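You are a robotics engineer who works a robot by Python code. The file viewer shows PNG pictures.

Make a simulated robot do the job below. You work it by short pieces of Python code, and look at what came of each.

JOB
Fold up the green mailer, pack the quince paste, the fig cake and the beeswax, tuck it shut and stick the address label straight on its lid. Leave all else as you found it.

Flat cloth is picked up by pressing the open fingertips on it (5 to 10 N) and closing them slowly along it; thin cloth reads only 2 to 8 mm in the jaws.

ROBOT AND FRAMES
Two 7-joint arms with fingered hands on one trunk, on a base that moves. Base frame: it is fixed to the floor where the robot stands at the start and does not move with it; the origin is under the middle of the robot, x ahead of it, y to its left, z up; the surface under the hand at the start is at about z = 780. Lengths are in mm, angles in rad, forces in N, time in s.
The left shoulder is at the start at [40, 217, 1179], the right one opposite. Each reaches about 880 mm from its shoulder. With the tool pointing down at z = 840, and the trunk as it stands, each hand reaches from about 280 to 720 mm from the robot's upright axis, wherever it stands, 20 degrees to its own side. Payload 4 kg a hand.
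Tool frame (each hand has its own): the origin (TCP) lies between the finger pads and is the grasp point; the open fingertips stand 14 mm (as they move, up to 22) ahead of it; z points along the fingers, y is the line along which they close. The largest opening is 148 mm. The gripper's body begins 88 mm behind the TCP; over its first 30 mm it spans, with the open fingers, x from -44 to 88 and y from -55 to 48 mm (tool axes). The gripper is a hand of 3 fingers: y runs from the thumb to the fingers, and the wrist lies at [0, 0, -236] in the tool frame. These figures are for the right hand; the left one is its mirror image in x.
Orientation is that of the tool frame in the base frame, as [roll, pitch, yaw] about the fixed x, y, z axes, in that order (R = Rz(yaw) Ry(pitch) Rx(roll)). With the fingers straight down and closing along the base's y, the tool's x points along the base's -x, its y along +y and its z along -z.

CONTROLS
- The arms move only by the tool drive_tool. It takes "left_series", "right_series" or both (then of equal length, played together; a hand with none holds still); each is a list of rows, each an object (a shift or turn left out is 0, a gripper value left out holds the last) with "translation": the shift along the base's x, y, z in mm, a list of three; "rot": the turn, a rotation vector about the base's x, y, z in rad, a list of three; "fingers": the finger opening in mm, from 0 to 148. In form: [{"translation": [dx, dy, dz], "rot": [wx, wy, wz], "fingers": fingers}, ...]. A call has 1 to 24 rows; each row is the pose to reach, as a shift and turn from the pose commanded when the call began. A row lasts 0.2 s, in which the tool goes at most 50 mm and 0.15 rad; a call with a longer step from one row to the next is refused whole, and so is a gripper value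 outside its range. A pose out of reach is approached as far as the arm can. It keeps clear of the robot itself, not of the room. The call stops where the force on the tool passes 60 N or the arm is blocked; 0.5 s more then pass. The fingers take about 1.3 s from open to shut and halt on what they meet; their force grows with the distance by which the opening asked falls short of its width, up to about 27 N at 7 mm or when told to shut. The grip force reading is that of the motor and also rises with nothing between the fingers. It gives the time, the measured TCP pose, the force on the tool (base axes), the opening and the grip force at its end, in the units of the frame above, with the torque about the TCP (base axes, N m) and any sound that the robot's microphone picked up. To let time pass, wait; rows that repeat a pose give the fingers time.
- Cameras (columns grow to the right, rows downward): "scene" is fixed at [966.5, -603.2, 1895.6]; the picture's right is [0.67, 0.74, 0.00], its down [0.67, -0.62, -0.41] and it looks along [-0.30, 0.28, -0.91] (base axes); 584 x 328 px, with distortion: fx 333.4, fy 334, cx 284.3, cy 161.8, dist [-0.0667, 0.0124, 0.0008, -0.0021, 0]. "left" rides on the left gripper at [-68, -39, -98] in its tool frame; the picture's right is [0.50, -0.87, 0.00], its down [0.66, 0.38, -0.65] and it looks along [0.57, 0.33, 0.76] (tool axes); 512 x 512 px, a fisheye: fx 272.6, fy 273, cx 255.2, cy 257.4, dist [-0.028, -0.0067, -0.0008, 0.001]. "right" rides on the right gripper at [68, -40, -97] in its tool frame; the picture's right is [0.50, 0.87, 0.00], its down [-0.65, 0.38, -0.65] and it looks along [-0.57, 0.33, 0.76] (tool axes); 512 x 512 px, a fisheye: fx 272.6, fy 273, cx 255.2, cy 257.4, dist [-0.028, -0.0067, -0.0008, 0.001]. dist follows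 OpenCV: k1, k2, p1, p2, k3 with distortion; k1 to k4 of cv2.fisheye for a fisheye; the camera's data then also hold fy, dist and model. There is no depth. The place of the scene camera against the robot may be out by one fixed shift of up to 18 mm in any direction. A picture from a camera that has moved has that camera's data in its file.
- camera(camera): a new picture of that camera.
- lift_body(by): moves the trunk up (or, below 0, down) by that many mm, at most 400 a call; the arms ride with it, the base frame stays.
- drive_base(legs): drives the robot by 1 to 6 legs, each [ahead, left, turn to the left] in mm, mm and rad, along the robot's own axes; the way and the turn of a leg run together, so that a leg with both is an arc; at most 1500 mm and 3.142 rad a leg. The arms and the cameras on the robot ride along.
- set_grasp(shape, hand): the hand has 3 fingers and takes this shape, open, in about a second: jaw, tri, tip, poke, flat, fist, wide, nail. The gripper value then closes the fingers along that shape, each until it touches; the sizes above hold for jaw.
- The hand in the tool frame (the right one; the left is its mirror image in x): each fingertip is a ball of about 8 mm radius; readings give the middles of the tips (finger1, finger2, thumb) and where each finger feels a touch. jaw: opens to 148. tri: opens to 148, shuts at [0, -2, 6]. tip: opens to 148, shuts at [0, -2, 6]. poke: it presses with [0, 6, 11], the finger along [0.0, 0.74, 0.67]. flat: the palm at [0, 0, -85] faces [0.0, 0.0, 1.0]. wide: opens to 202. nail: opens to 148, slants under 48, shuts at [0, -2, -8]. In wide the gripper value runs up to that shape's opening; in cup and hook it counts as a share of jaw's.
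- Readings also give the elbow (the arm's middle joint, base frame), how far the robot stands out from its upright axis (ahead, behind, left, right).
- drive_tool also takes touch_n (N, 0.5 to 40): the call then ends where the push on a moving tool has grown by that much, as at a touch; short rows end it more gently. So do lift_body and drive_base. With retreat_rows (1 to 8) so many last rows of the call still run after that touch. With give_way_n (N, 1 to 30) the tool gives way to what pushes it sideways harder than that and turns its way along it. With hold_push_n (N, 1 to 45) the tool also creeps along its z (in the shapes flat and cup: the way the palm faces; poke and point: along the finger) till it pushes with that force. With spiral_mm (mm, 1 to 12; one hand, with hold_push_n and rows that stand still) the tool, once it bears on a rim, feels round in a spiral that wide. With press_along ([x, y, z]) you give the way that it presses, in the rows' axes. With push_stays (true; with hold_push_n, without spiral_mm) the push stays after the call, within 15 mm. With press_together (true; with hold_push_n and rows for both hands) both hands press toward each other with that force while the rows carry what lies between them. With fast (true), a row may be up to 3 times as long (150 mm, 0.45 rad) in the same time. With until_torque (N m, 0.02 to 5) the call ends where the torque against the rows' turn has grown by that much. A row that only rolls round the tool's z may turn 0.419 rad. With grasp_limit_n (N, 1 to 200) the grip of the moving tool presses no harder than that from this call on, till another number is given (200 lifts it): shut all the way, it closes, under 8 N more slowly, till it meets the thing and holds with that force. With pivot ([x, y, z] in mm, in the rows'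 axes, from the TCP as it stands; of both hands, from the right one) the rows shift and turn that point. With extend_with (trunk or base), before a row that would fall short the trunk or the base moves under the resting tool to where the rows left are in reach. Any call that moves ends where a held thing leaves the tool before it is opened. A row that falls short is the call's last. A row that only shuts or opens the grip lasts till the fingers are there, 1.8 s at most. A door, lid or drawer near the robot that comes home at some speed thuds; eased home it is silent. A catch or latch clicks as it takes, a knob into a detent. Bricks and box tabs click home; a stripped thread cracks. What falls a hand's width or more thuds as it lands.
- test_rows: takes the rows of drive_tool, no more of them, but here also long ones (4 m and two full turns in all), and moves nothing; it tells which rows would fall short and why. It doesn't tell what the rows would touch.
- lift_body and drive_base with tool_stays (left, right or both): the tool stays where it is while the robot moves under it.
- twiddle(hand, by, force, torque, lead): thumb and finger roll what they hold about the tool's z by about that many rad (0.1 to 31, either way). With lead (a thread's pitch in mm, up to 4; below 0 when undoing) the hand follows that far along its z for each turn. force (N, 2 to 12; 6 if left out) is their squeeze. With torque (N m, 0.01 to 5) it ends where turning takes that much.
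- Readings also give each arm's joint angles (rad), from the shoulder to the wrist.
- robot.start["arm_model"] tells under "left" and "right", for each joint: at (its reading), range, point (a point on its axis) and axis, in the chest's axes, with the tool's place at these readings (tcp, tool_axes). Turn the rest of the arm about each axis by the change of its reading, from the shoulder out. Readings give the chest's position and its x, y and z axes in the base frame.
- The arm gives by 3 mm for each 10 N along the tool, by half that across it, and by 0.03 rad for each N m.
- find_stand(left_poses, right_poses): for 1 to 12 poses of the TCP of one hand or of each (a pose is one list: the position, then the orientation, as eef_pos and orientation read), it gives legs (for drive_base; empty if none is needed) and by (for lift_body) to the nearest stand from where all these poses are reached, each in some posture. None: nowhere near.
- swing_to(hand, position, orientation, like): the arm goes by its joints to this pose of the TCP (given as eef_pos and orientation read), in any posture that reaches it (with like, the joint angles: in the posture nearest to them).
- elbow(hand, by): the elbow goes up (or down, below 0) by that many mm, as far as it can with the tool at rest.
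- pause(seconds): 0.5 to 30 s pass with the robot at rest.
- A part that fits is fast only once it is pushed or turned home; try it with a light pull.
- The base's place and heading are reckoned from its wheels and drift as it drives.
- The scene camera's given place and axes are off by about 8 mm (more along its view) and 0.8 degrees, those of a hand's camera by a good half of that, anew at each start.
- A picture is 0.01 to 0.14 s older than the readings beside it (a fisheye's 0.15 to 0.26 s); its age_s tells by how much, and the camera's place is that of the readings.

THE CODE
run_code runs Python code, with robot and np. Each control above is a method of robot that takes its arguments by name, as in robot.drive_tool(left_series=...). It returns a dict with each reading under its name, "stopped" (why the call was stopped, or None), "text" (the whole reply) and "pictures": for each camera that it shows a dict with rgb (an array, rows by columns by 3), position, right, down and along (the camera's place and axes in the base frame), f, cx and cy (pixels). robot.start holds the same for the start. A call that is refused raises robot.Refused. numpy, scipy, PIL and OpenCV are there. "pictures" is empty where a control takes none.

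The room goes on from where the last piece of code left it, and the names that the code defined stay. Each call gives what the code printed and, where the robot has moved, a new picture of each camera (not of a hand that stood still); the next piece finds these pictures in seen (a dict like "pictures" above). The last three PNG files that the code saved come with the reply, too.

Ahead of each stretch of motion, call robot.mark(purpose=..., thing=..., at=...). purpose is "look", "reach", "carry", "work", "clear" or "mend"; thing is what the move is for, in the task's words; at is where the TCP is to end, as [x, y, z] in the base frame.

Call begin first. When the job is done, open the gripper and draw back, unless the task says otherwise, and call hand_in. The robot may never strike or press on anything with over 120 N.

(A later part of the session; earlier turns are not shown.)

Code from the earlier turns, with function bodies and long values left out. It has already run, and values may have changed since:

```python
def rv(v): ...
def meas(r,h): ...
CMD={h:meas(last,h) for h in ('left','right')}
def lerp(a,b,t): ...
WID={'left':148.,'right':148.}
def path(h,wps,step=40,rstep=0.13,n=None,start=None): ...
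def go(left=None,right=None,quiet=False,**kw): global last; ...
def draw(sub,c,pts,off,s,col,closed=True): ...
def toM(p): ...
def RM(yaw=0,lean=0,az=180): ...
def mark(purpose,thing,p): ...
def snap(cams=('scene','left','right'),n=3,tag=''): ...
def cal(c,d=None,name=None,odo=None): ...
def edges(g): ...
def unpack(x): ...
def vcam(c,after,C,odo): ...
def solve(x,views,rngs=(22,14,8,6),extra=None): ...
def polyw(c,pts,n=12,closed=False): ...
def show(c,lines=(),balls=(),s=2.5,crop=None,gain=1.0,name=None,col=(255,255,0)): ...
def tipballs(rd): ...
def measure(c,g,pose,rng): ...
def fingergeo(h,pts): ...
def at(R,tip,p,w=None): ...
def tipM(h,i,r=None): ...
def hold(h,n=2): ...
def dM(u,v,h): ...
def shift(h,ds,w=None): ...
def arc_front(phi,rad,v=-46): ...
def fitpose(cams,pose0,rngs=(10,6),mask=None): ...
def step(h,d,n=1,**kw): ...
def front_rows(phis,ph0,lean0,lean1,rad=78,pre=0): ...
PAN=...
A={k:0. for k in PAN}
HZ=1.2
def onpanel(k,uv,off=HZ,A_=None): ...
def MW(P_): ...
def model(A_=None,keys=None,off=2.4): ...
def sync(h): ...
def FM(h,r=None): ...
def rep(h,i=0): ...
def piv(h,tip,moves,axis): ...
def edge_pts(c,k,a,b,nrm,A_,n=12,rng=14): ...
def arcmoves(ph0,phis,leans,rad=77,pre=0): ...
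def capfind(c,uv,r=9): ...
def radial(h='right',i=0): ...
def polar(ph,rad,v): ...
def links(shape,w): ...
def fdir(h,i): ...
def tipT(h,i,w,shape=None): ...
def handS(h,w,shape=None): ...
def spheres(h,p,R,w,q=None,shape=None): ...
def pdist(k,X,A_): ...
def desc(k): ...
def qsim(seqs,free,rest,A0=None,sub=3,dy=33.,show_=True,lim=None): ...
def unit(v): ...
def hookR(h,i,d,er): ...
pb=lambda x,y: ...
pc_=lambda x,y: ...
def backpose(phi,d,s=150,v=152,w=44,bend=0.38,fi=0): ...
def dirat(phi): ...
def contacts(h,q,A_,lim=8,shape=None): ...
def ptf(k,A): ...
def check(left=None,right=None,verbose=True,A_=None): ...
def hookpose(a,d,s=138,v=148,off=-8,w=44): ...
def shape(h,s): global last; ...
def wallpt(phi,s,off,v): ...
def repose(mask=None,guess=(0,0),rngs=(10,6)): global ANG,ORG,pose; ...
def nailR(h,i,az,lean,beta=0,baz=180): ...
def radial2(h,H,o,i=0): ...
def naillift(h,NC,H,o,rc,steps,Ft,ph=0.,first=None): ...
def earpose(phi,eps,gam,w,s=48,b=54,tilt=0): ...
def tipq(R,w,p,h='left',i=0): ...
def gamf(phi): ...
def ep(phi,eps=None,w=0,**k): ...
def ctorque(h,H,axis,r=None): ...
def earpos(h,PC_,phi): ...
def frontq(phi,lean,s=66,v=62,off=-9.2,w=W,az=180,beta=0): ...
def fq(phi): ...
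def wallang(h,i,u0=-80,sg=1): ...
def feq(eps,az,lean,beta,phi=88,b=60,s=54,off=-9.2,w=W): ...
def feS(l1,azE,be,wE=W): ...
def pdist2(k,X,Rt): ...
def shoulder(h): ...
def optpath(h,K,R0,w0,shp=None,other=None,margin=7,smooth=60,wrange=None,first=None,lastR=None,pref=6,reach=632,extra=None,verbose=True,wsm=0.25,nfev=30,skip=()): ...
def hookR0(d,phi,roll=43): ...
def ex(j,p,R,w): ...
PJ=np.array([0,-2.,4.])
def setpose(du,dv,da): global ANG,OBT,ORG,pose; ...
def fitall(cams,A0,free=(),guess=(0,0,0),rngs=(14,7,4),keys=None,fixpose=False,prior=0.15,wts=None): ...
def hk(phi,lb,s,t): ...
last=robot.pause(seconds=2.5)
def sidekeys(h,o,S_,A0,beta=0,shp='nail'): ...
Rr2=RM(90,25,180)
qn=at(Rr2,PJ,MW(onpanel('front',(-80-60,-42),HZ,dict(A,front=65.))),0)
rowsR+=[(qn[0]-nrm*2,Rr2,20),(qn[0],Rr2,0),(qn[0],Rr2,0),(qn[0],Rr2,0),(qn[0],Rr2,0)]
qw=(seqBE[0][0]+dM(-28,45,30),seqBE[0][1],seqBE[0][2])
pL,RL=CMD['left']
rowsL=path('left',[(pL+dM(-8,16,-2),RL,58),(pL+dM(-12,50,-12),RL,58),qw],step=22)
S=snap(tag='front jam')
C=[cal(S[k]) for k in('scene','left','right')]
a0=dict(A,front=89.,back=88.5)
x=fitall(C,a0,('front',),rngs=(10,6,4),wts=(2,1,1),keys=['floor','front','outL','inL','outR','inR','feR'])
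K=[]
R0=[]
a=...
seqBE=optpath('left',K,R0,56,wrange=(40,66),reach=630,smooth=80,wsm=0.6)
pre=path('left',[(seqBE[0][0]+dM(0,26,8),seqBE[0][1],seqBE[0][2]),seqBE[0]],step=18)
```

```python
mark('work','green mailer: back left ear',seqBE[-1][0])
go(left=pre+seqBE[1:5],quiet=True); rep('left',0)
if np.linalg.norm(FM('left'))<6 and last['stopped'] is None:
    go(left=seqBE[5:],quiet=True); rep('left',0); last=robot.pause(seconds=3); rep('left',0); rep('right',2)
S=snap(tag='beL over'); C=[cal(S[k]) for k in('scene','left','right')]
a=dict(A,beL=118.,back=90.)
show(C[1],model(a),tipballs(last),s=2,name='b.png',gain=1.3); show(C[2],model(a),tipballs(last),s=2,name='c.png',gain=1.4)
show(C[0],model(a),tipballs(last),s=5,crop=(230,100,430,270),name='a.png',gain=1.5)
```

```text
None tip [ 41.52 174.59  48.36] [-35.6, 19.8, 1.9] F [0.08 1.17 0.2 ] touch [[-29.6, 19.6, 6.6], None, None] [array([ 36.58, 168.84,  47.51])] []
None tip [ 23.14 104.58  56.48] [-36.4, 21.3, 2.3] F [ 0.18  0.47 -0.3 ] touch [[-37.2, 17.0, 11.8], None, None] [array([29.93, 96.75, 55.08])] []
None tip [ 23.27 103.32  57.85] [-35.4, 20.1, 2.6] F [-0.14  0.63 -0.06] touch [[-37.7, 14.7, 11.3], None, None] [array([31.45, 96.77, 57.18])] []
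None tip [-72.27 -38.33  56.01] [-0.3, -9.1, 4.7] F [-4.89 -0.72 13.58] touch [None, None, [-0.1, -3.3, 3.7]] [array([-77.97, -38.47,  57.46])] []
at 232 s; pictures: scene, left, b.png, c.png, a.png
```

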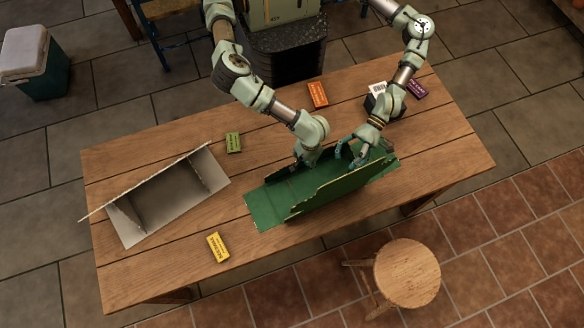

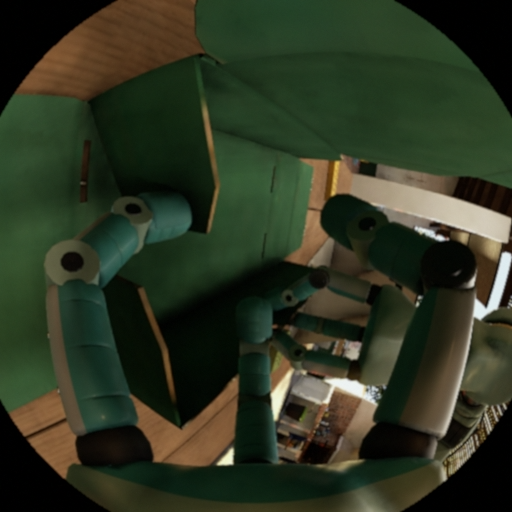

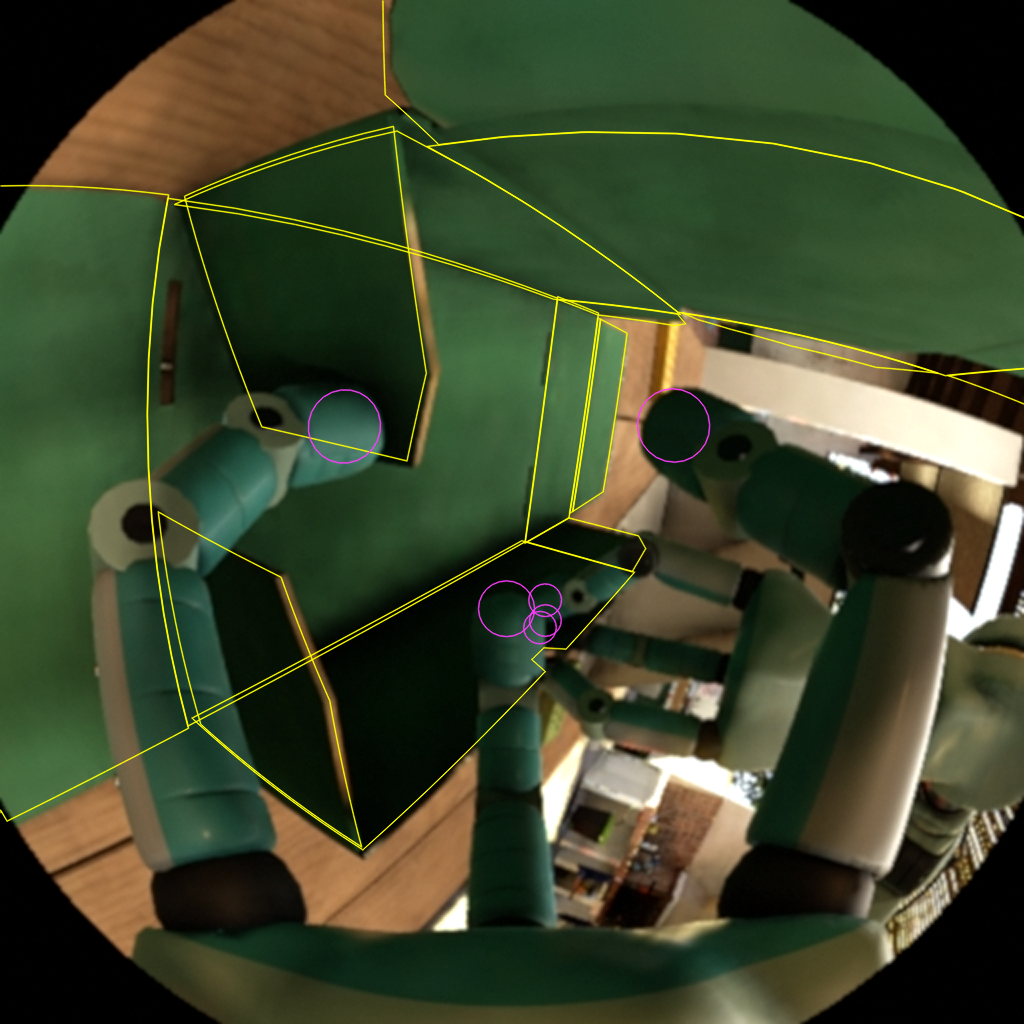

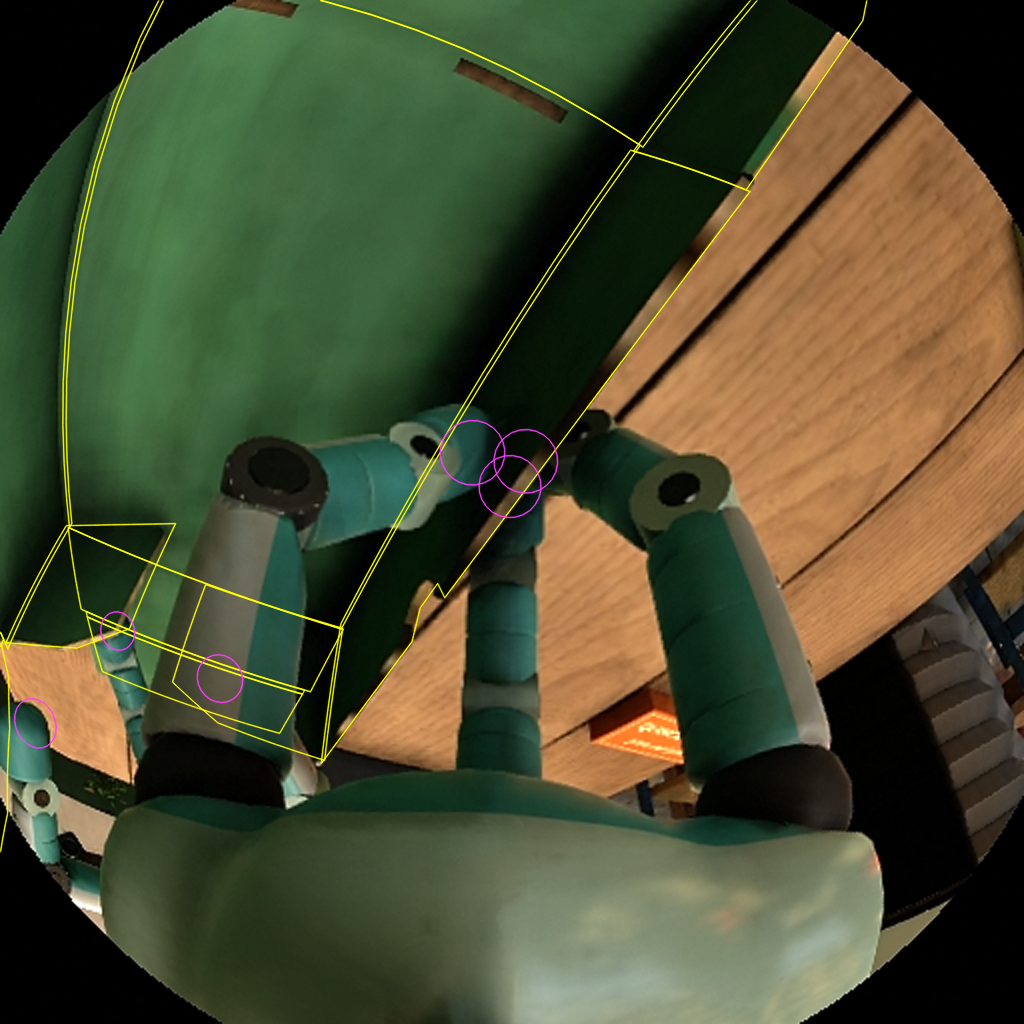

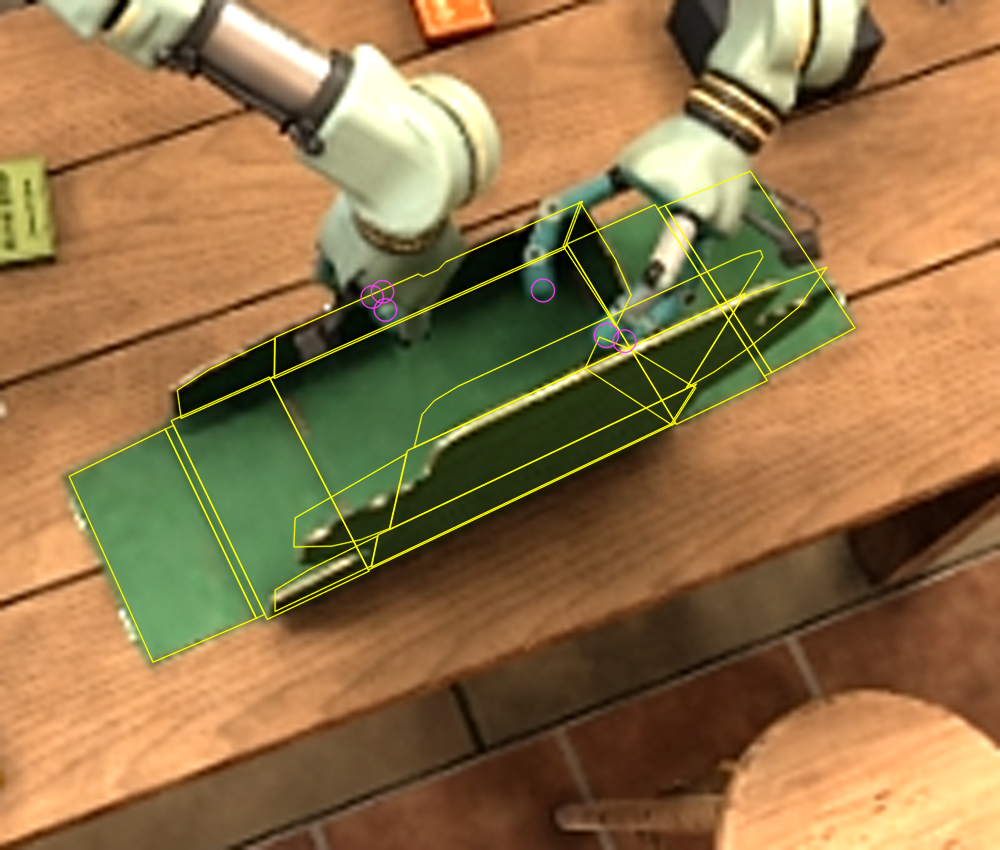

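```python
def ptf(k,A):
    par,hp,hd,_=PAN[k]
    if par is None:
        f=A.get('floor',0); Rk=rv(np.array([0,-1.,0])*np.radians(f)); hp=np.array([-80 if f>=0 else 80,0,HZ]); return Rk,hp-Rk@hp
    Rp,tp=ptf(par,A); Rk=rv(np.r_[hd,0]*np.radians(A[k])); hp=np.r_[hp,HZ]
    return Rp@Rk, Rp@(hp-Rk@hp)+tp
A.update(beL=90.,back=86.5)
Al=dict(A,floor=-12.3,front=72.,outL=-0.7,outR=-0.7)
K=[dict(A=Al,p=(-30,v,10.5),i=0,touch=['inL','table'],margin=6) for v in(312,296,284,273)]
seqU=optpath('left',K,nailR('left',0,90,30,0),62,wrange=(54,66),reach=628,smooth=200); check(left=seqU,A_=Al)
qU=seqU[0]; b1,b2=seqBE[-3],seqBE[-5]
tr=[seqBE[-2],b1,seqBE[-4],b2]; tr+=path('left',[(b2[0]+dM(-8,62,6),lerp(b2,qU,0.35)[1],64),(qU[0]+dM(0,2,45),qU[1],qU[2]),qU],start=b2,step=34)
check(left=tr[4:],A_=A); print([contacts('left',q,A,8) for q in tr]); print([contacts('left',q,Al,8) for q in tr[4:]])
```

```text
cost 7
  0 d [0.  0.6 0.8] f0az 96 w 64 turn 0.00 []
  1 d [0.  0.6 0.8] f0az 96 w 63 turn 0.00 []
  2 d [0.  0.6 0.8] f0az 96 w 62 turn 0.00 ['inL~f0.2 2']
  3 d [0.  0.6 0.8] f0az 96 w 58 turn 0.00 ['inL~f0.2 1']
4 rows {'l -ik': (-0.2, 0), 'l disp': (26, 0, 'f1.0'), 'l table': (2, 0, 'f0.2'), 'l inL': (1, 3, 'f0.2'), 'hands': (216, 3, 'f1.1', 'f1.0')}
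  left [ 1.49  0.64 -1.86  1.1  -1.13  1.16 -0.51] elbow [-267.  495.  306.]
7 rows {'l -ik': (-0.1, 0), 'l disp': (26, 6, 'f1.0'), 'l table': (2, 6, 'f0.2'), 'hands': (142, 0, 'f1.2', 'f1.0')}
  left [ 1.47  0.7  -1.8   1.07 -1.19  1.25 -0.59] elbow [-278.  513.  303.]
[['beL~f0.2 -9'], ['beL~f0.2 -8'], ['beL~f0.2 2'], ['feL~f1.2 8'], [], [], [], [], [], [], []]
[[], [], [], [], [], [], []]
at 232 s; pictures: none, as the robot has not moved
```

```python
sync('right'); pR0,RR0=CMD['right']
mark('reach','green mailer: left side flap',seqU[-1][0])
go(left=tr[:4],quiet=True)
n=len(tr)-4; rowsR=[(pR0+dM(-4*t,0,35*t),RR0,0) for t in (1-np.cos(np.linspace(0,np.pi,n+1)[1:]))/2]
go(left=tr[4:],right=rowsR,quiet=True); rep('left',0); rep('right',2)
S=snap(tag='front lifted'); C=[cal(S[k]) for k in('scene','left','right')]
x=fitall(C,Al,('floor','front','outL','outR'),guess=(-6,0,0),rngs=(14,8,5,4),wts=(2,1,1),keys=['floor','front','outL','inL','outR','inR','feR']); a=dict(Al); a.update(zip(('floor','front','outL','outR'),x[3:])); setpose(*x[:3]); Al=a
show(C[1],model(a),tipballs(last),s=2,name='b.png',gain=1.3); show(C[2],model(a),tipballs(last),s=2,name='c.png',gain=1.4)
show(C[0],model(a),tipballs(last),s=5,crop=(230,100,430,270),name='a.png',gain=1.5)
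```

```text
None tip [-33.09 314.26  14.28] [-33.8, 19.9, 0.9] F [ 0.62  0.39 -0.3 ] touch None [] []
None tip [-75.47 -38.85  85.17] [-0.3, -9.1, 4.7] F [-0.13  0.8   0.  ] touch [None, None, [0.2, -4.9, 3.9]] [array([-79.6 , -39.3 ,  86.31])] []
shift [-2.43 -3.41 -0.31] {'floor': -12.5, 'front': 78.9, 'outL': 1.1, 'outR': 0.1} med 1.37 {'s:floor': 6, 's:front': 17, 's:outL': 17, 's:inL': 29, 's:outR': 13, 's:inR': 41, 's:feR': 17, 'l:floor': 3, 'l:outL': 17, 'l:inL': 22, 'r:front': 18, 'r:inL': 6, 'r:feR': 5}
at 236 s; pictures: scene, right, left, b.png, c.png, a.png
```

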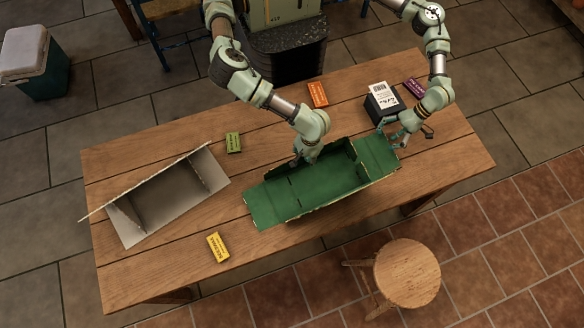

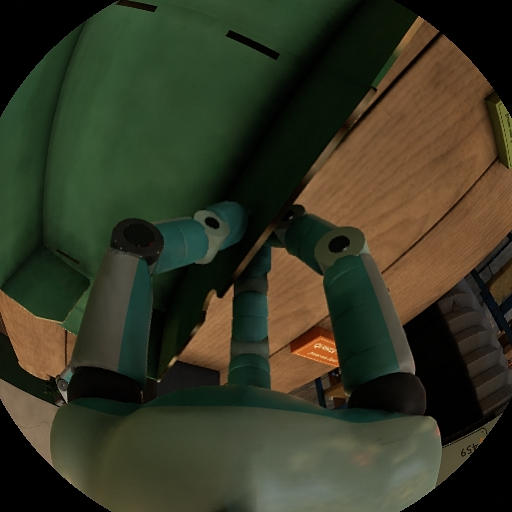

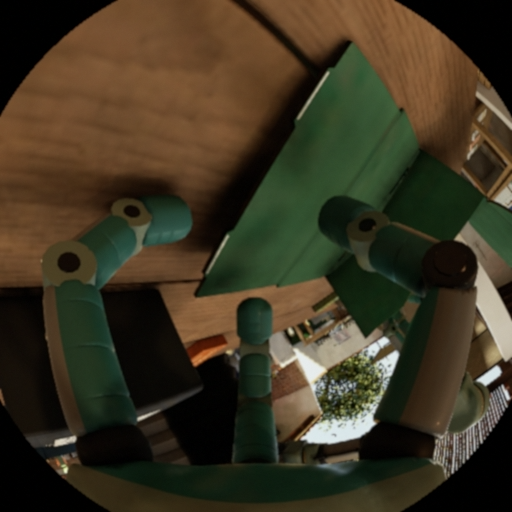

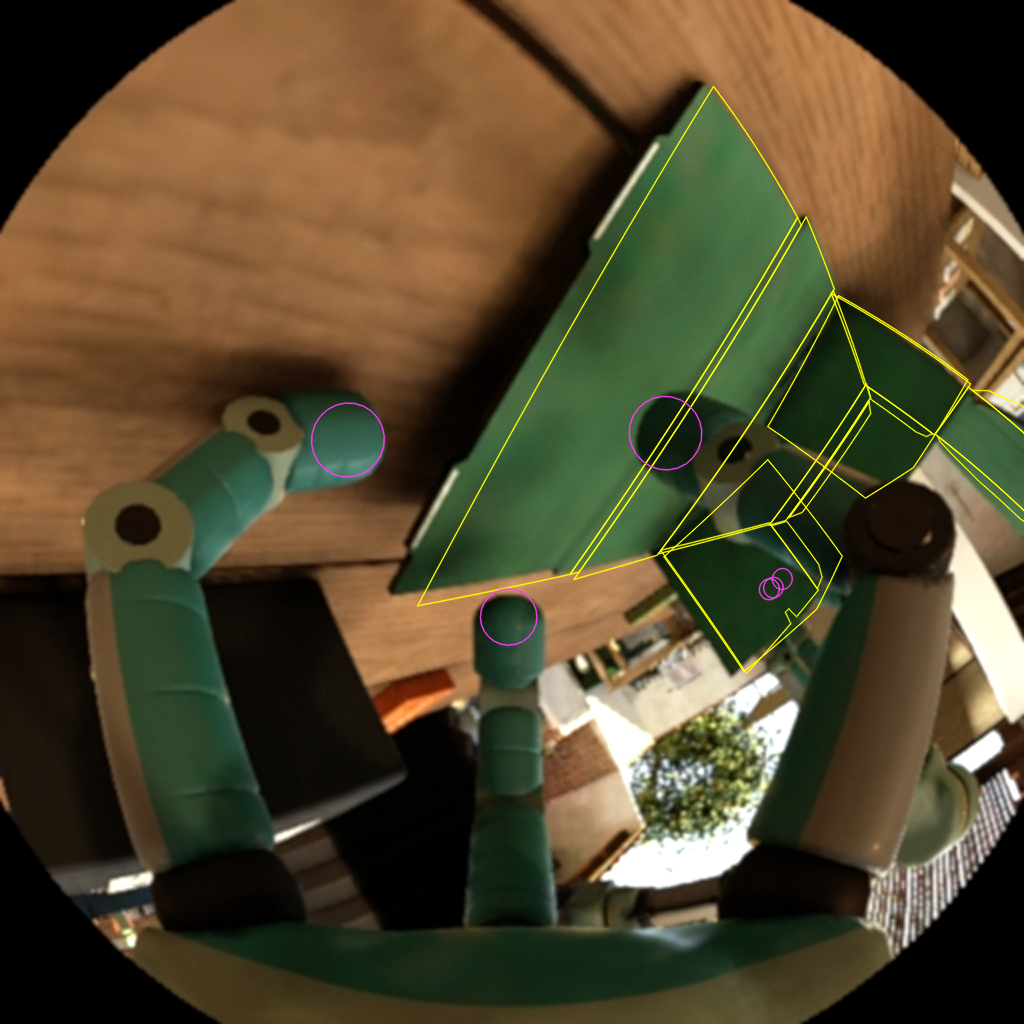

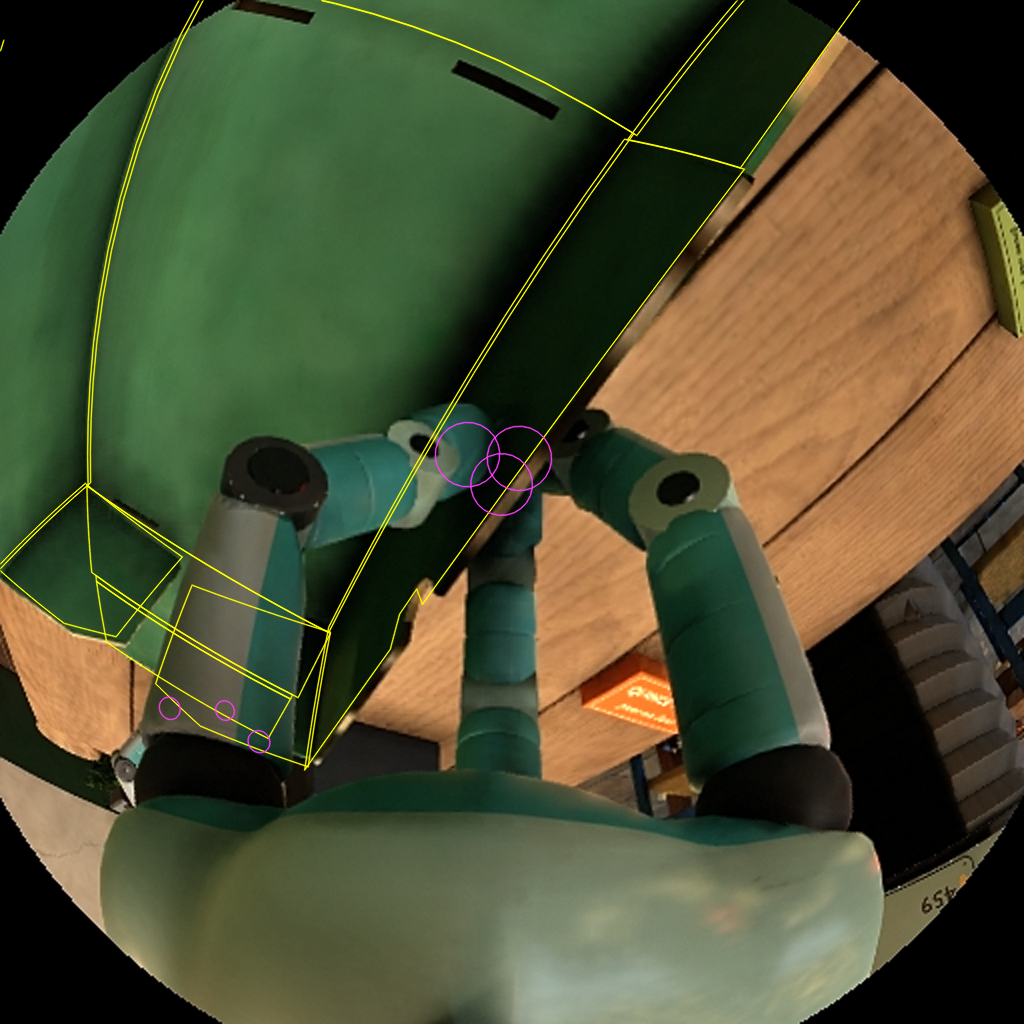

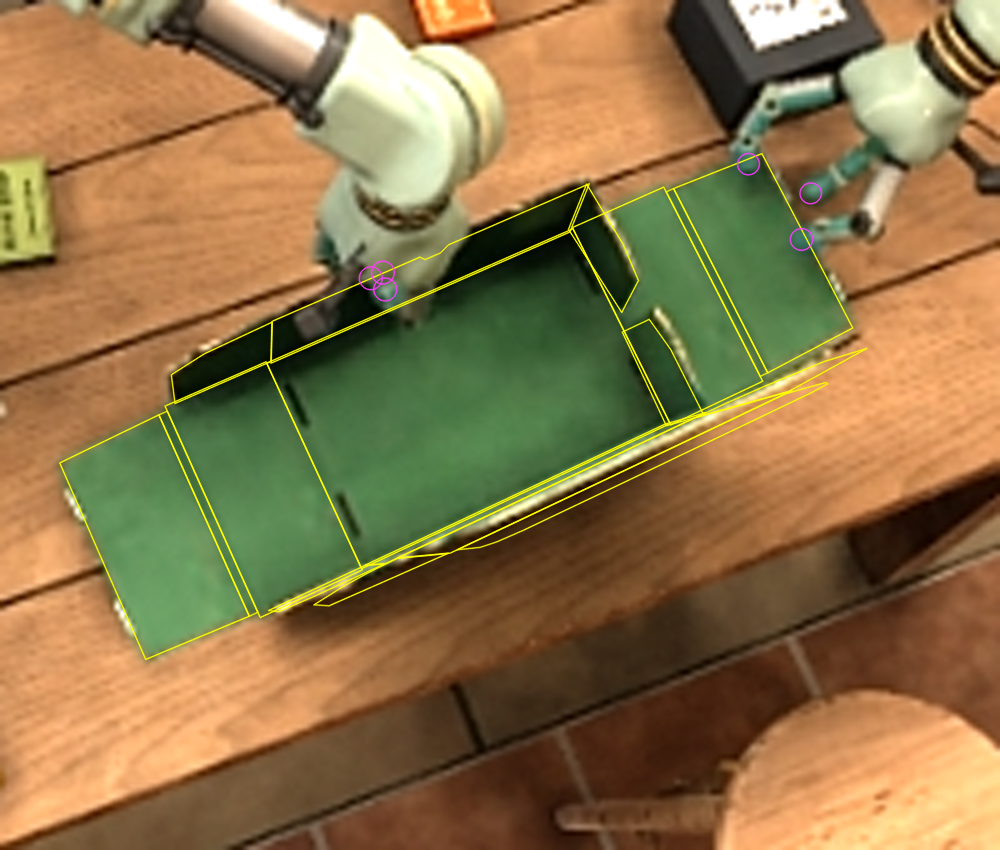

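```python
pL,RL=CMD['left']
rows=[(pL+dM(0,-dv,dh),RL,w) for dv,dh,w in((14,-2,63),(28,-2.5,62),(42,-2,61))]
go(left=rows,quiet=True); rep('left',0)
mark('work','green mailer: hold it down by the front wall, upright',pR0)
p1=CMD['right'][0]
go(right=[(p1+(pR0+dM(-5,0,4)-p1)*t,RR0,0) for t in(0.25,0.6,0.9,1)],quiet=True); rep('right',2)
go(right=hold('right',3)+shift('right',[(2,0,0),(4,0,0),(6,0,0),(6,0,0)]),hold_push_n=16,push_stays=True,press_along=[0,0,-1],quiet=True); rep('right',2); rep('left',0)
S=snap(tag='finger under'); C=[cal(S[k]) for k in('scene','left','right')]
a0=dict(A,outL=5.,spL=1.5,inL=1.5,front=90.5)
x=fitall(C,a0,('front','outL','inL'),guess=(2,3,0),rngs=(10,6,4),wts=(2,1,1),keys=['floor','front','outL','inL','outR','inR','feR']); a=dict(a0); a.update(zip(('front','outL','inL'),x[3:])); setpose(*x[:3])
show(C[1],model(a),tipballs(last),s=2,name='b.png',gain=1.3); show(C[2],model(a),tipballs(last),s=2,name='c.png',gain=1.4)
show(C[0],model(a),tipballs(last),s=5,crop=(230,100,430,270),name='a.png',gain=1.5)
```

```text
None tip [-30.22 274.34  12.49] [-33.7, 18.8, -0.7] F [-0.11  0.38  0.  ] touch None [] []
None tip [-73.49 -36.75  55.21] [-0.3, -9.1, 4.7] F [ 0.32 -0.74  6.5 ] touch [None, None, [-0.1, -4.5, 4.6]] [array([-78.07, -36.93,  55.66])] []
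None tip [-69.74 -36.06  55.5 ] [-0.3, -9.1, 4.7] F [-5.41 -1.09 17.4 ] touch [None, None, [-0.4, -4.2, 4.1]] [array([-74.58, -35.93,  56.48])] []
None tip [-32.79 275.06  14.55] [-32.9, 19.1, -1.2] F [ 0.19  0.06 -1.2 ] touch [[-27.6, 17.3, -5.8], None, None] [array([-33.35, 273.32,  21.56])] []
shift [ 3.29  1.03 -0.01] {'front': 92.0, 'outL': 9.4, 'inL': 0.7} med 1.37 {'s:floor': 38, 's:front': 15, 's:outL': 18, 's:inL': 29, 's:outR': 3, 's:inR': 41, 's:feR': 18, 'l:floor': 2, 'l:front': 10, 'l:outL': 22, 'l:inL': 26, 'r:front': 24, 'r:inL': 9, 'r:feR': 2}
at 240 s; pictures: scene, right, left, b.png, c.png, a.png
```

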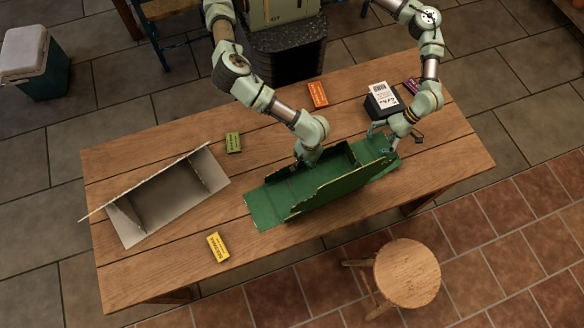

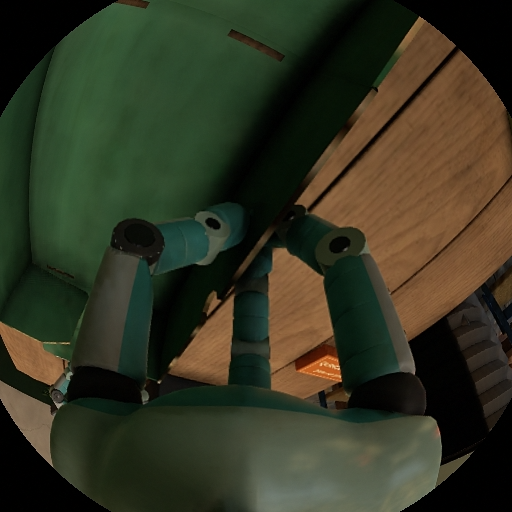

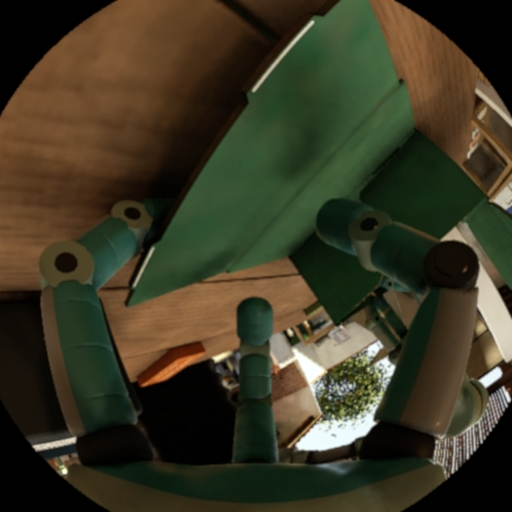

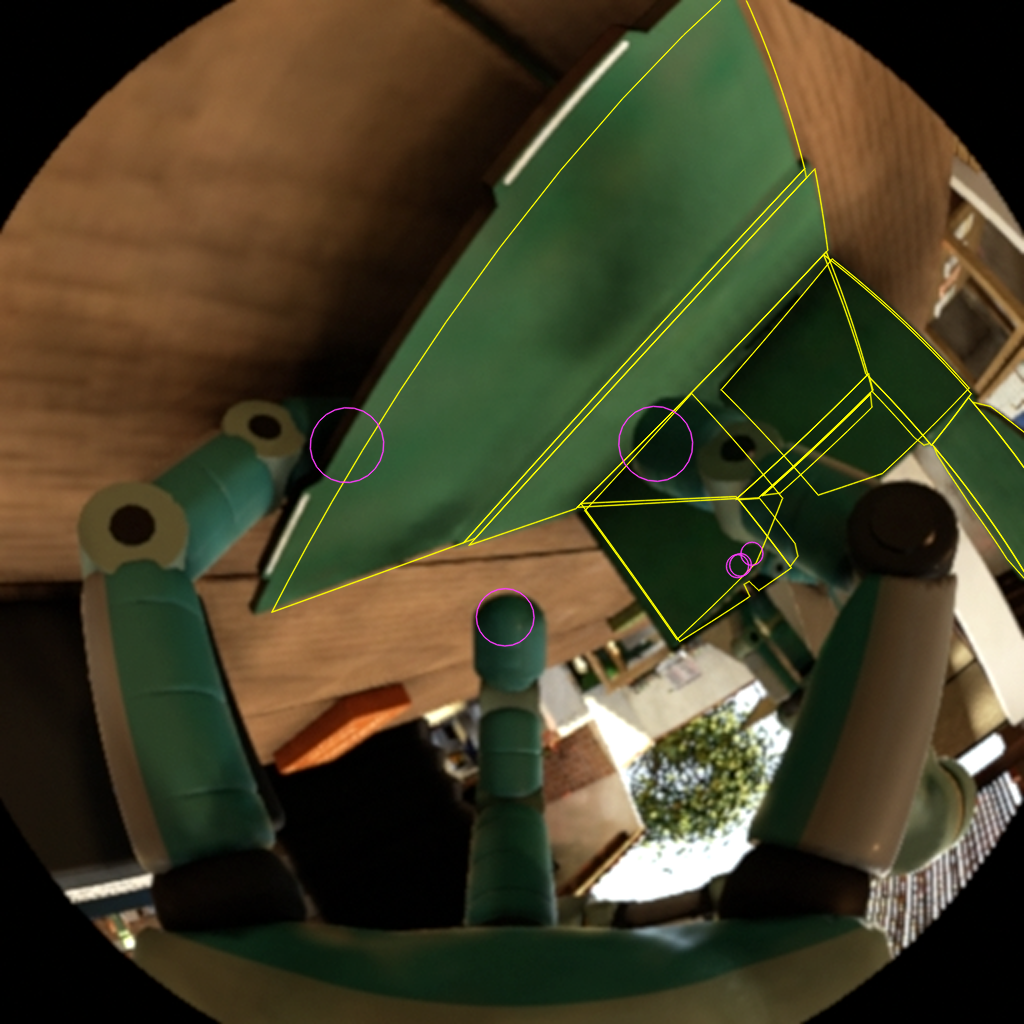

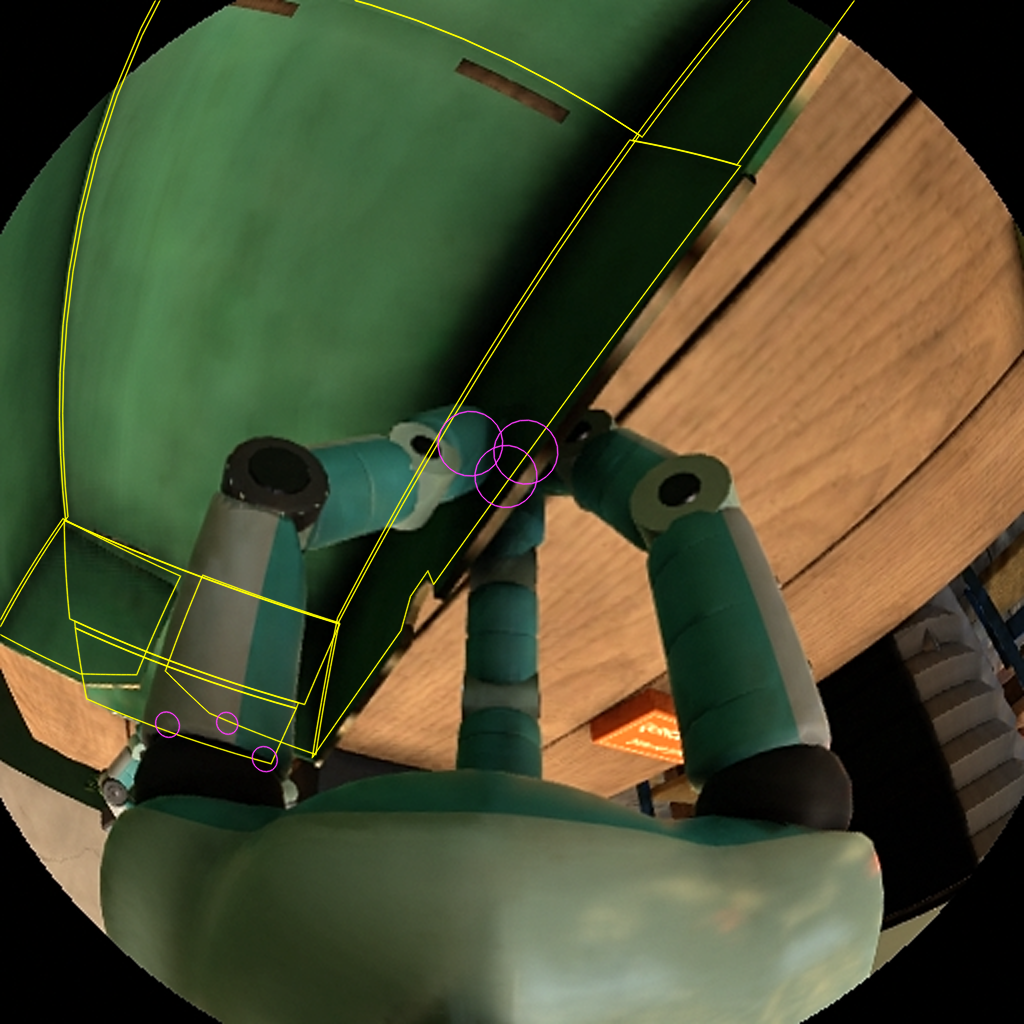

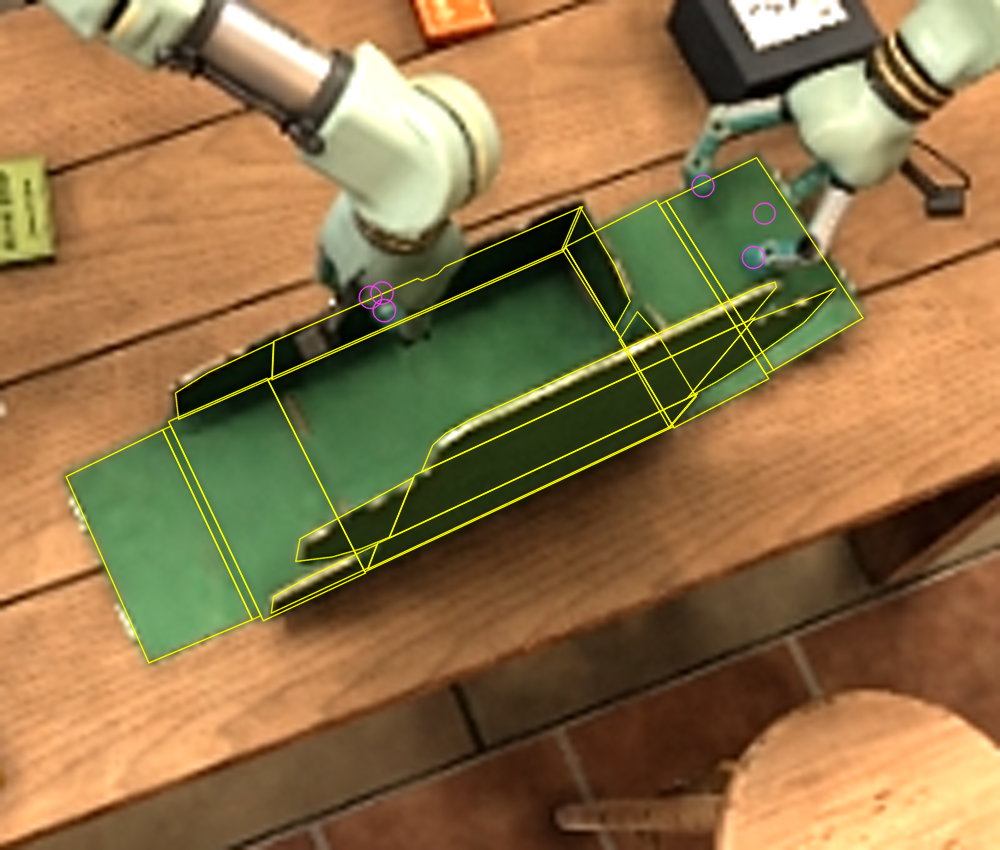

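```python
setpose(0,2.5,0); A.update(front=91.,back=86.8,beL=90.,feL=88.)
def w_for_r(r,shp='nail'):
    ws=np.arange(0,148.1,1.); return float(np.interp(r,[links(shp,w)[2][0] for w in ws],ws))
def sidetable(u1=-30,uE=-4):
    T=[(9,3,'o',62,60,35,u1),(18,13,'o',61,58,32,u1),(30,23,'o',59,56,29,u1+2),(43,26,'o',57,54,28,u1+6),(56,26,'o',55,54,29,u1+11),(68,26,'o',53,54,31,u1+16),(80,26,'o',51,54,34,u1+20),(90,27,'o',49,54,37,uE-3),
       (90,42,'o',45,54,41,uE-1),(90,56,'o',41,46,41,uE),(90,64,'o',39,32,33,uE),(90,72,'o',38,20,24,uE),(90,77,'i',63,24,15,uE),(90,82,'i',62,34,7,uE),(90,88,'i',60,56,0,uE)]
    for ga,t,vo in[(95,57,148),(110,54,145),(126,51,138),(142,49,135.5),(156,48,135.2),(168,47,135.2)]:
        a=dict(A,outL=90,spL=min(ga*0.55,90),inL=ga-min(ga*0.55,90)); vi=onpanel('inL',(0,211.5+t),HZ-9.2,a)[1]
        T.append((90,ga,'i',t,round(w_for_r((vo-vi)/1.5)),-4 if ga<115 else -2 if ga<130 else 0,uE))
    return T
T=sidetable(); K,R0,Wd=sidekeys('left',0,T,A,beta=3)
def exs(j,p,R,w): return [60*(R[:,2]@[0,1,0]+np.sin(np.radians(T[j][5])))]
seqS=optpath('left',K,R0,Wd,smooth=8,pref=35,nfev=15,extra=exs,first=(*CMD['left'],61)); KS=K; check(left=seqS)
print(np.linalg.norm(seqS[0][0]-CMD['left'][0]))
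```

```text
cost 261
  0 d [-0.04  0.59  0.81] f0az 88 w 60 turn 0.00 ['inL~f0.2 0']
  1 d [-0.05  0.53  0.85] f0az 88 w 58 turn 0.07 ['inL~f0.2 -0']
  2 d [-0.05  0.49  0.87] f0az 88 w 56 turn 0.05 ['inL~f0.2 0']
  3 d [-0.05  0.47  0.88] f0az 88 w 54 turn 0.02 ['inL~f0.2 0']
  4 d [-0.05  0.48  0.87] f0az 88 w 54 turn 0.02 ['inL~f0.2 -0']
  5 d [-0.04  0.52  0.86] f0az 88 w 54 turn 0.04 ['inL~f0.2 -0']
  6 d [-0.05  0.56  0.83] f0az 88 w 54 turn 0.05 ['inL~f0.2 -0']
  7 d [-0.1   0.6   0.79] f0az 88 w 54 turn 0.07 ['inL~f0.2 -0']
  8 d [-0.12  0.65  0.75] f0az 87 w 54 turn 0.08 ['inL~f0.2 -0']
  9 d [-0.14  0.65  0.75] f0az 88 w 46 turn 0.02 ['inL~f0.2 -0']
  10 d [-0.14  0.54  0.83] f0az 89 w 32 turn 0.14 ['inL~f0.2 -0']
  11 d [-0.14  0.4   0.9 ] f0az 90 w 20 turn 0.16 ['inL~f0.2 -0']
  12 d [-0.11  0.26  0.96] f0az 93 w 24 turn 0.16 ['inL~f1.2 -2']
  13 d [-0.1   0.13  0.99] f0az 93 w 34 turn 0.14 ['inL~f1.2 -2']
  14 d [-0.1   0.02  0.99] f0az 92 w 56 turn 0.11 ['spL~f0.2 3', 'inL~f1.2 -3']
  15 d [-0.09 -0.04  1.  ] f0az 92 w 97 turn 0.06 ['inL~f1.2 -4']
  16 d [-0.09 -0.03  1.  ] f0az 93 w 89 turn 0.01 ['inL~f1.2 -3']
  17 d [-0.11 -0.02  0.99] f0az 92 w 71 turn 0.02 ['feL~f0.2 3', 'outL~f0.2 3', 'inL~f1.2 -3']
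  18 d [-0.09  0.    1.  ] f0az 96 w 56 turn 0.07 ['feL~f0.2 1', 'outL~f0.2 0', 'inL~f2.2 -1']
  19 d [-0.09 -0.    1.  ] f0az 97 w 42 turn 0.03 ['front~f1.0 4', 'feL~f0.2 0', 'outL~f0.2 -1', 'inL~f2.2 -2']
  20 d [-0.12 -0.    0.99] f0az 95 w 31 turn 0.05 ['feL~f0.2 1', 'outL~f0.2 0', 'inL~f2.2 -1']
21 rows {'l -ik': (-0.2, 12), 'l disp': (40, 0, 'f1.0'), 'l table': (11, 0, 'f0.2'), 'hands': (21, 16, 'body-236', 'body-236')}
  left [ 1.65  0.03 -2.15  0.87 -1.58  1.32  0.04] elbow [-233.  283.  352.]
8.249701061977124
at 240 s; pictures: none, as the robot has not moved
```

```python
def rows_ok(h,seq,start=None,step=30,rstep=0.14):
    out=[]; prev=start or (CMD[h][0],CMD[h][1],WID[h])
    for q in seq: out+=path(h,[q],start=prev,step=step,rstep=rstep); prev=q
    return out
mark('work','green mailer: left side wall',seqS[7][0])
go(left=rows_ok('left',seqS[:4],step=36),quiet=True); rep('left',0); rep('right',2)
if last['stopped'] is None and last.get('left_touch'):
    go(left=rows_ok('left',seqS[4:8],step=36),quiet=True); rep('left',0); rep('right',2)
def look(a,tag='',crop=(230,100,430,270),g=1.4):
    global S,C
    S=snap(tag=tag); C=[cal(S[k]) for k in('scene','left','right')]; draw(a,crop,g)
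def draw(a,crop=(230,100,430,270),g=1.4,keys=None):
    m=model(a,keys,1.2)
    show(C[1],m,tipballs(last),s=2,name='b.png',gain=g); show(C[2],m,tipballs(last),s=2,name='c.png',gain=g)
    show(C[0],m,tipballs(last),s=5,crop=crop,name='a.png',gain=g)
look(KS[7]['A'],'outL up')
```

```text
None tip [-26.52 220.1  113.68] [-30.7, 17.9, -4.9] F [-0.08  1.33 -0.6 ] touch [[-25.3, 14.2, -5.1], None, None] [array([-26.2 , 214.44, 116.95])] []
None tip [-71.44 -39.33  55.6 ] [-0.3, -9.1, 4.7] F [-5.23 -1.35 17.3 ] touch [None, None, [0.5, -4.3, 3.9]] [array([-76.17, -40.1 ,  56.78])] []
None tip [ -7.84 111.83 135.85] [-30.3, 17.4, -4.3] F [0.18 1.83 0.2 ] touch [[-26.1, 21.2, 3.5], None, None] [array([-12.48, 105.59, 130.16])] []
None tip [-71.54 -39.32  55.7 ] [-0.3, -9.1, 4.7] F [-4.83  0.44 15.8 ] touch [None, None, [0.3, -4.0, 4.0]] [array([-76.57, -39.91,  56.8 ])] []
at 244 s; pictures: scene, left, b.png, c.png, a.png
```

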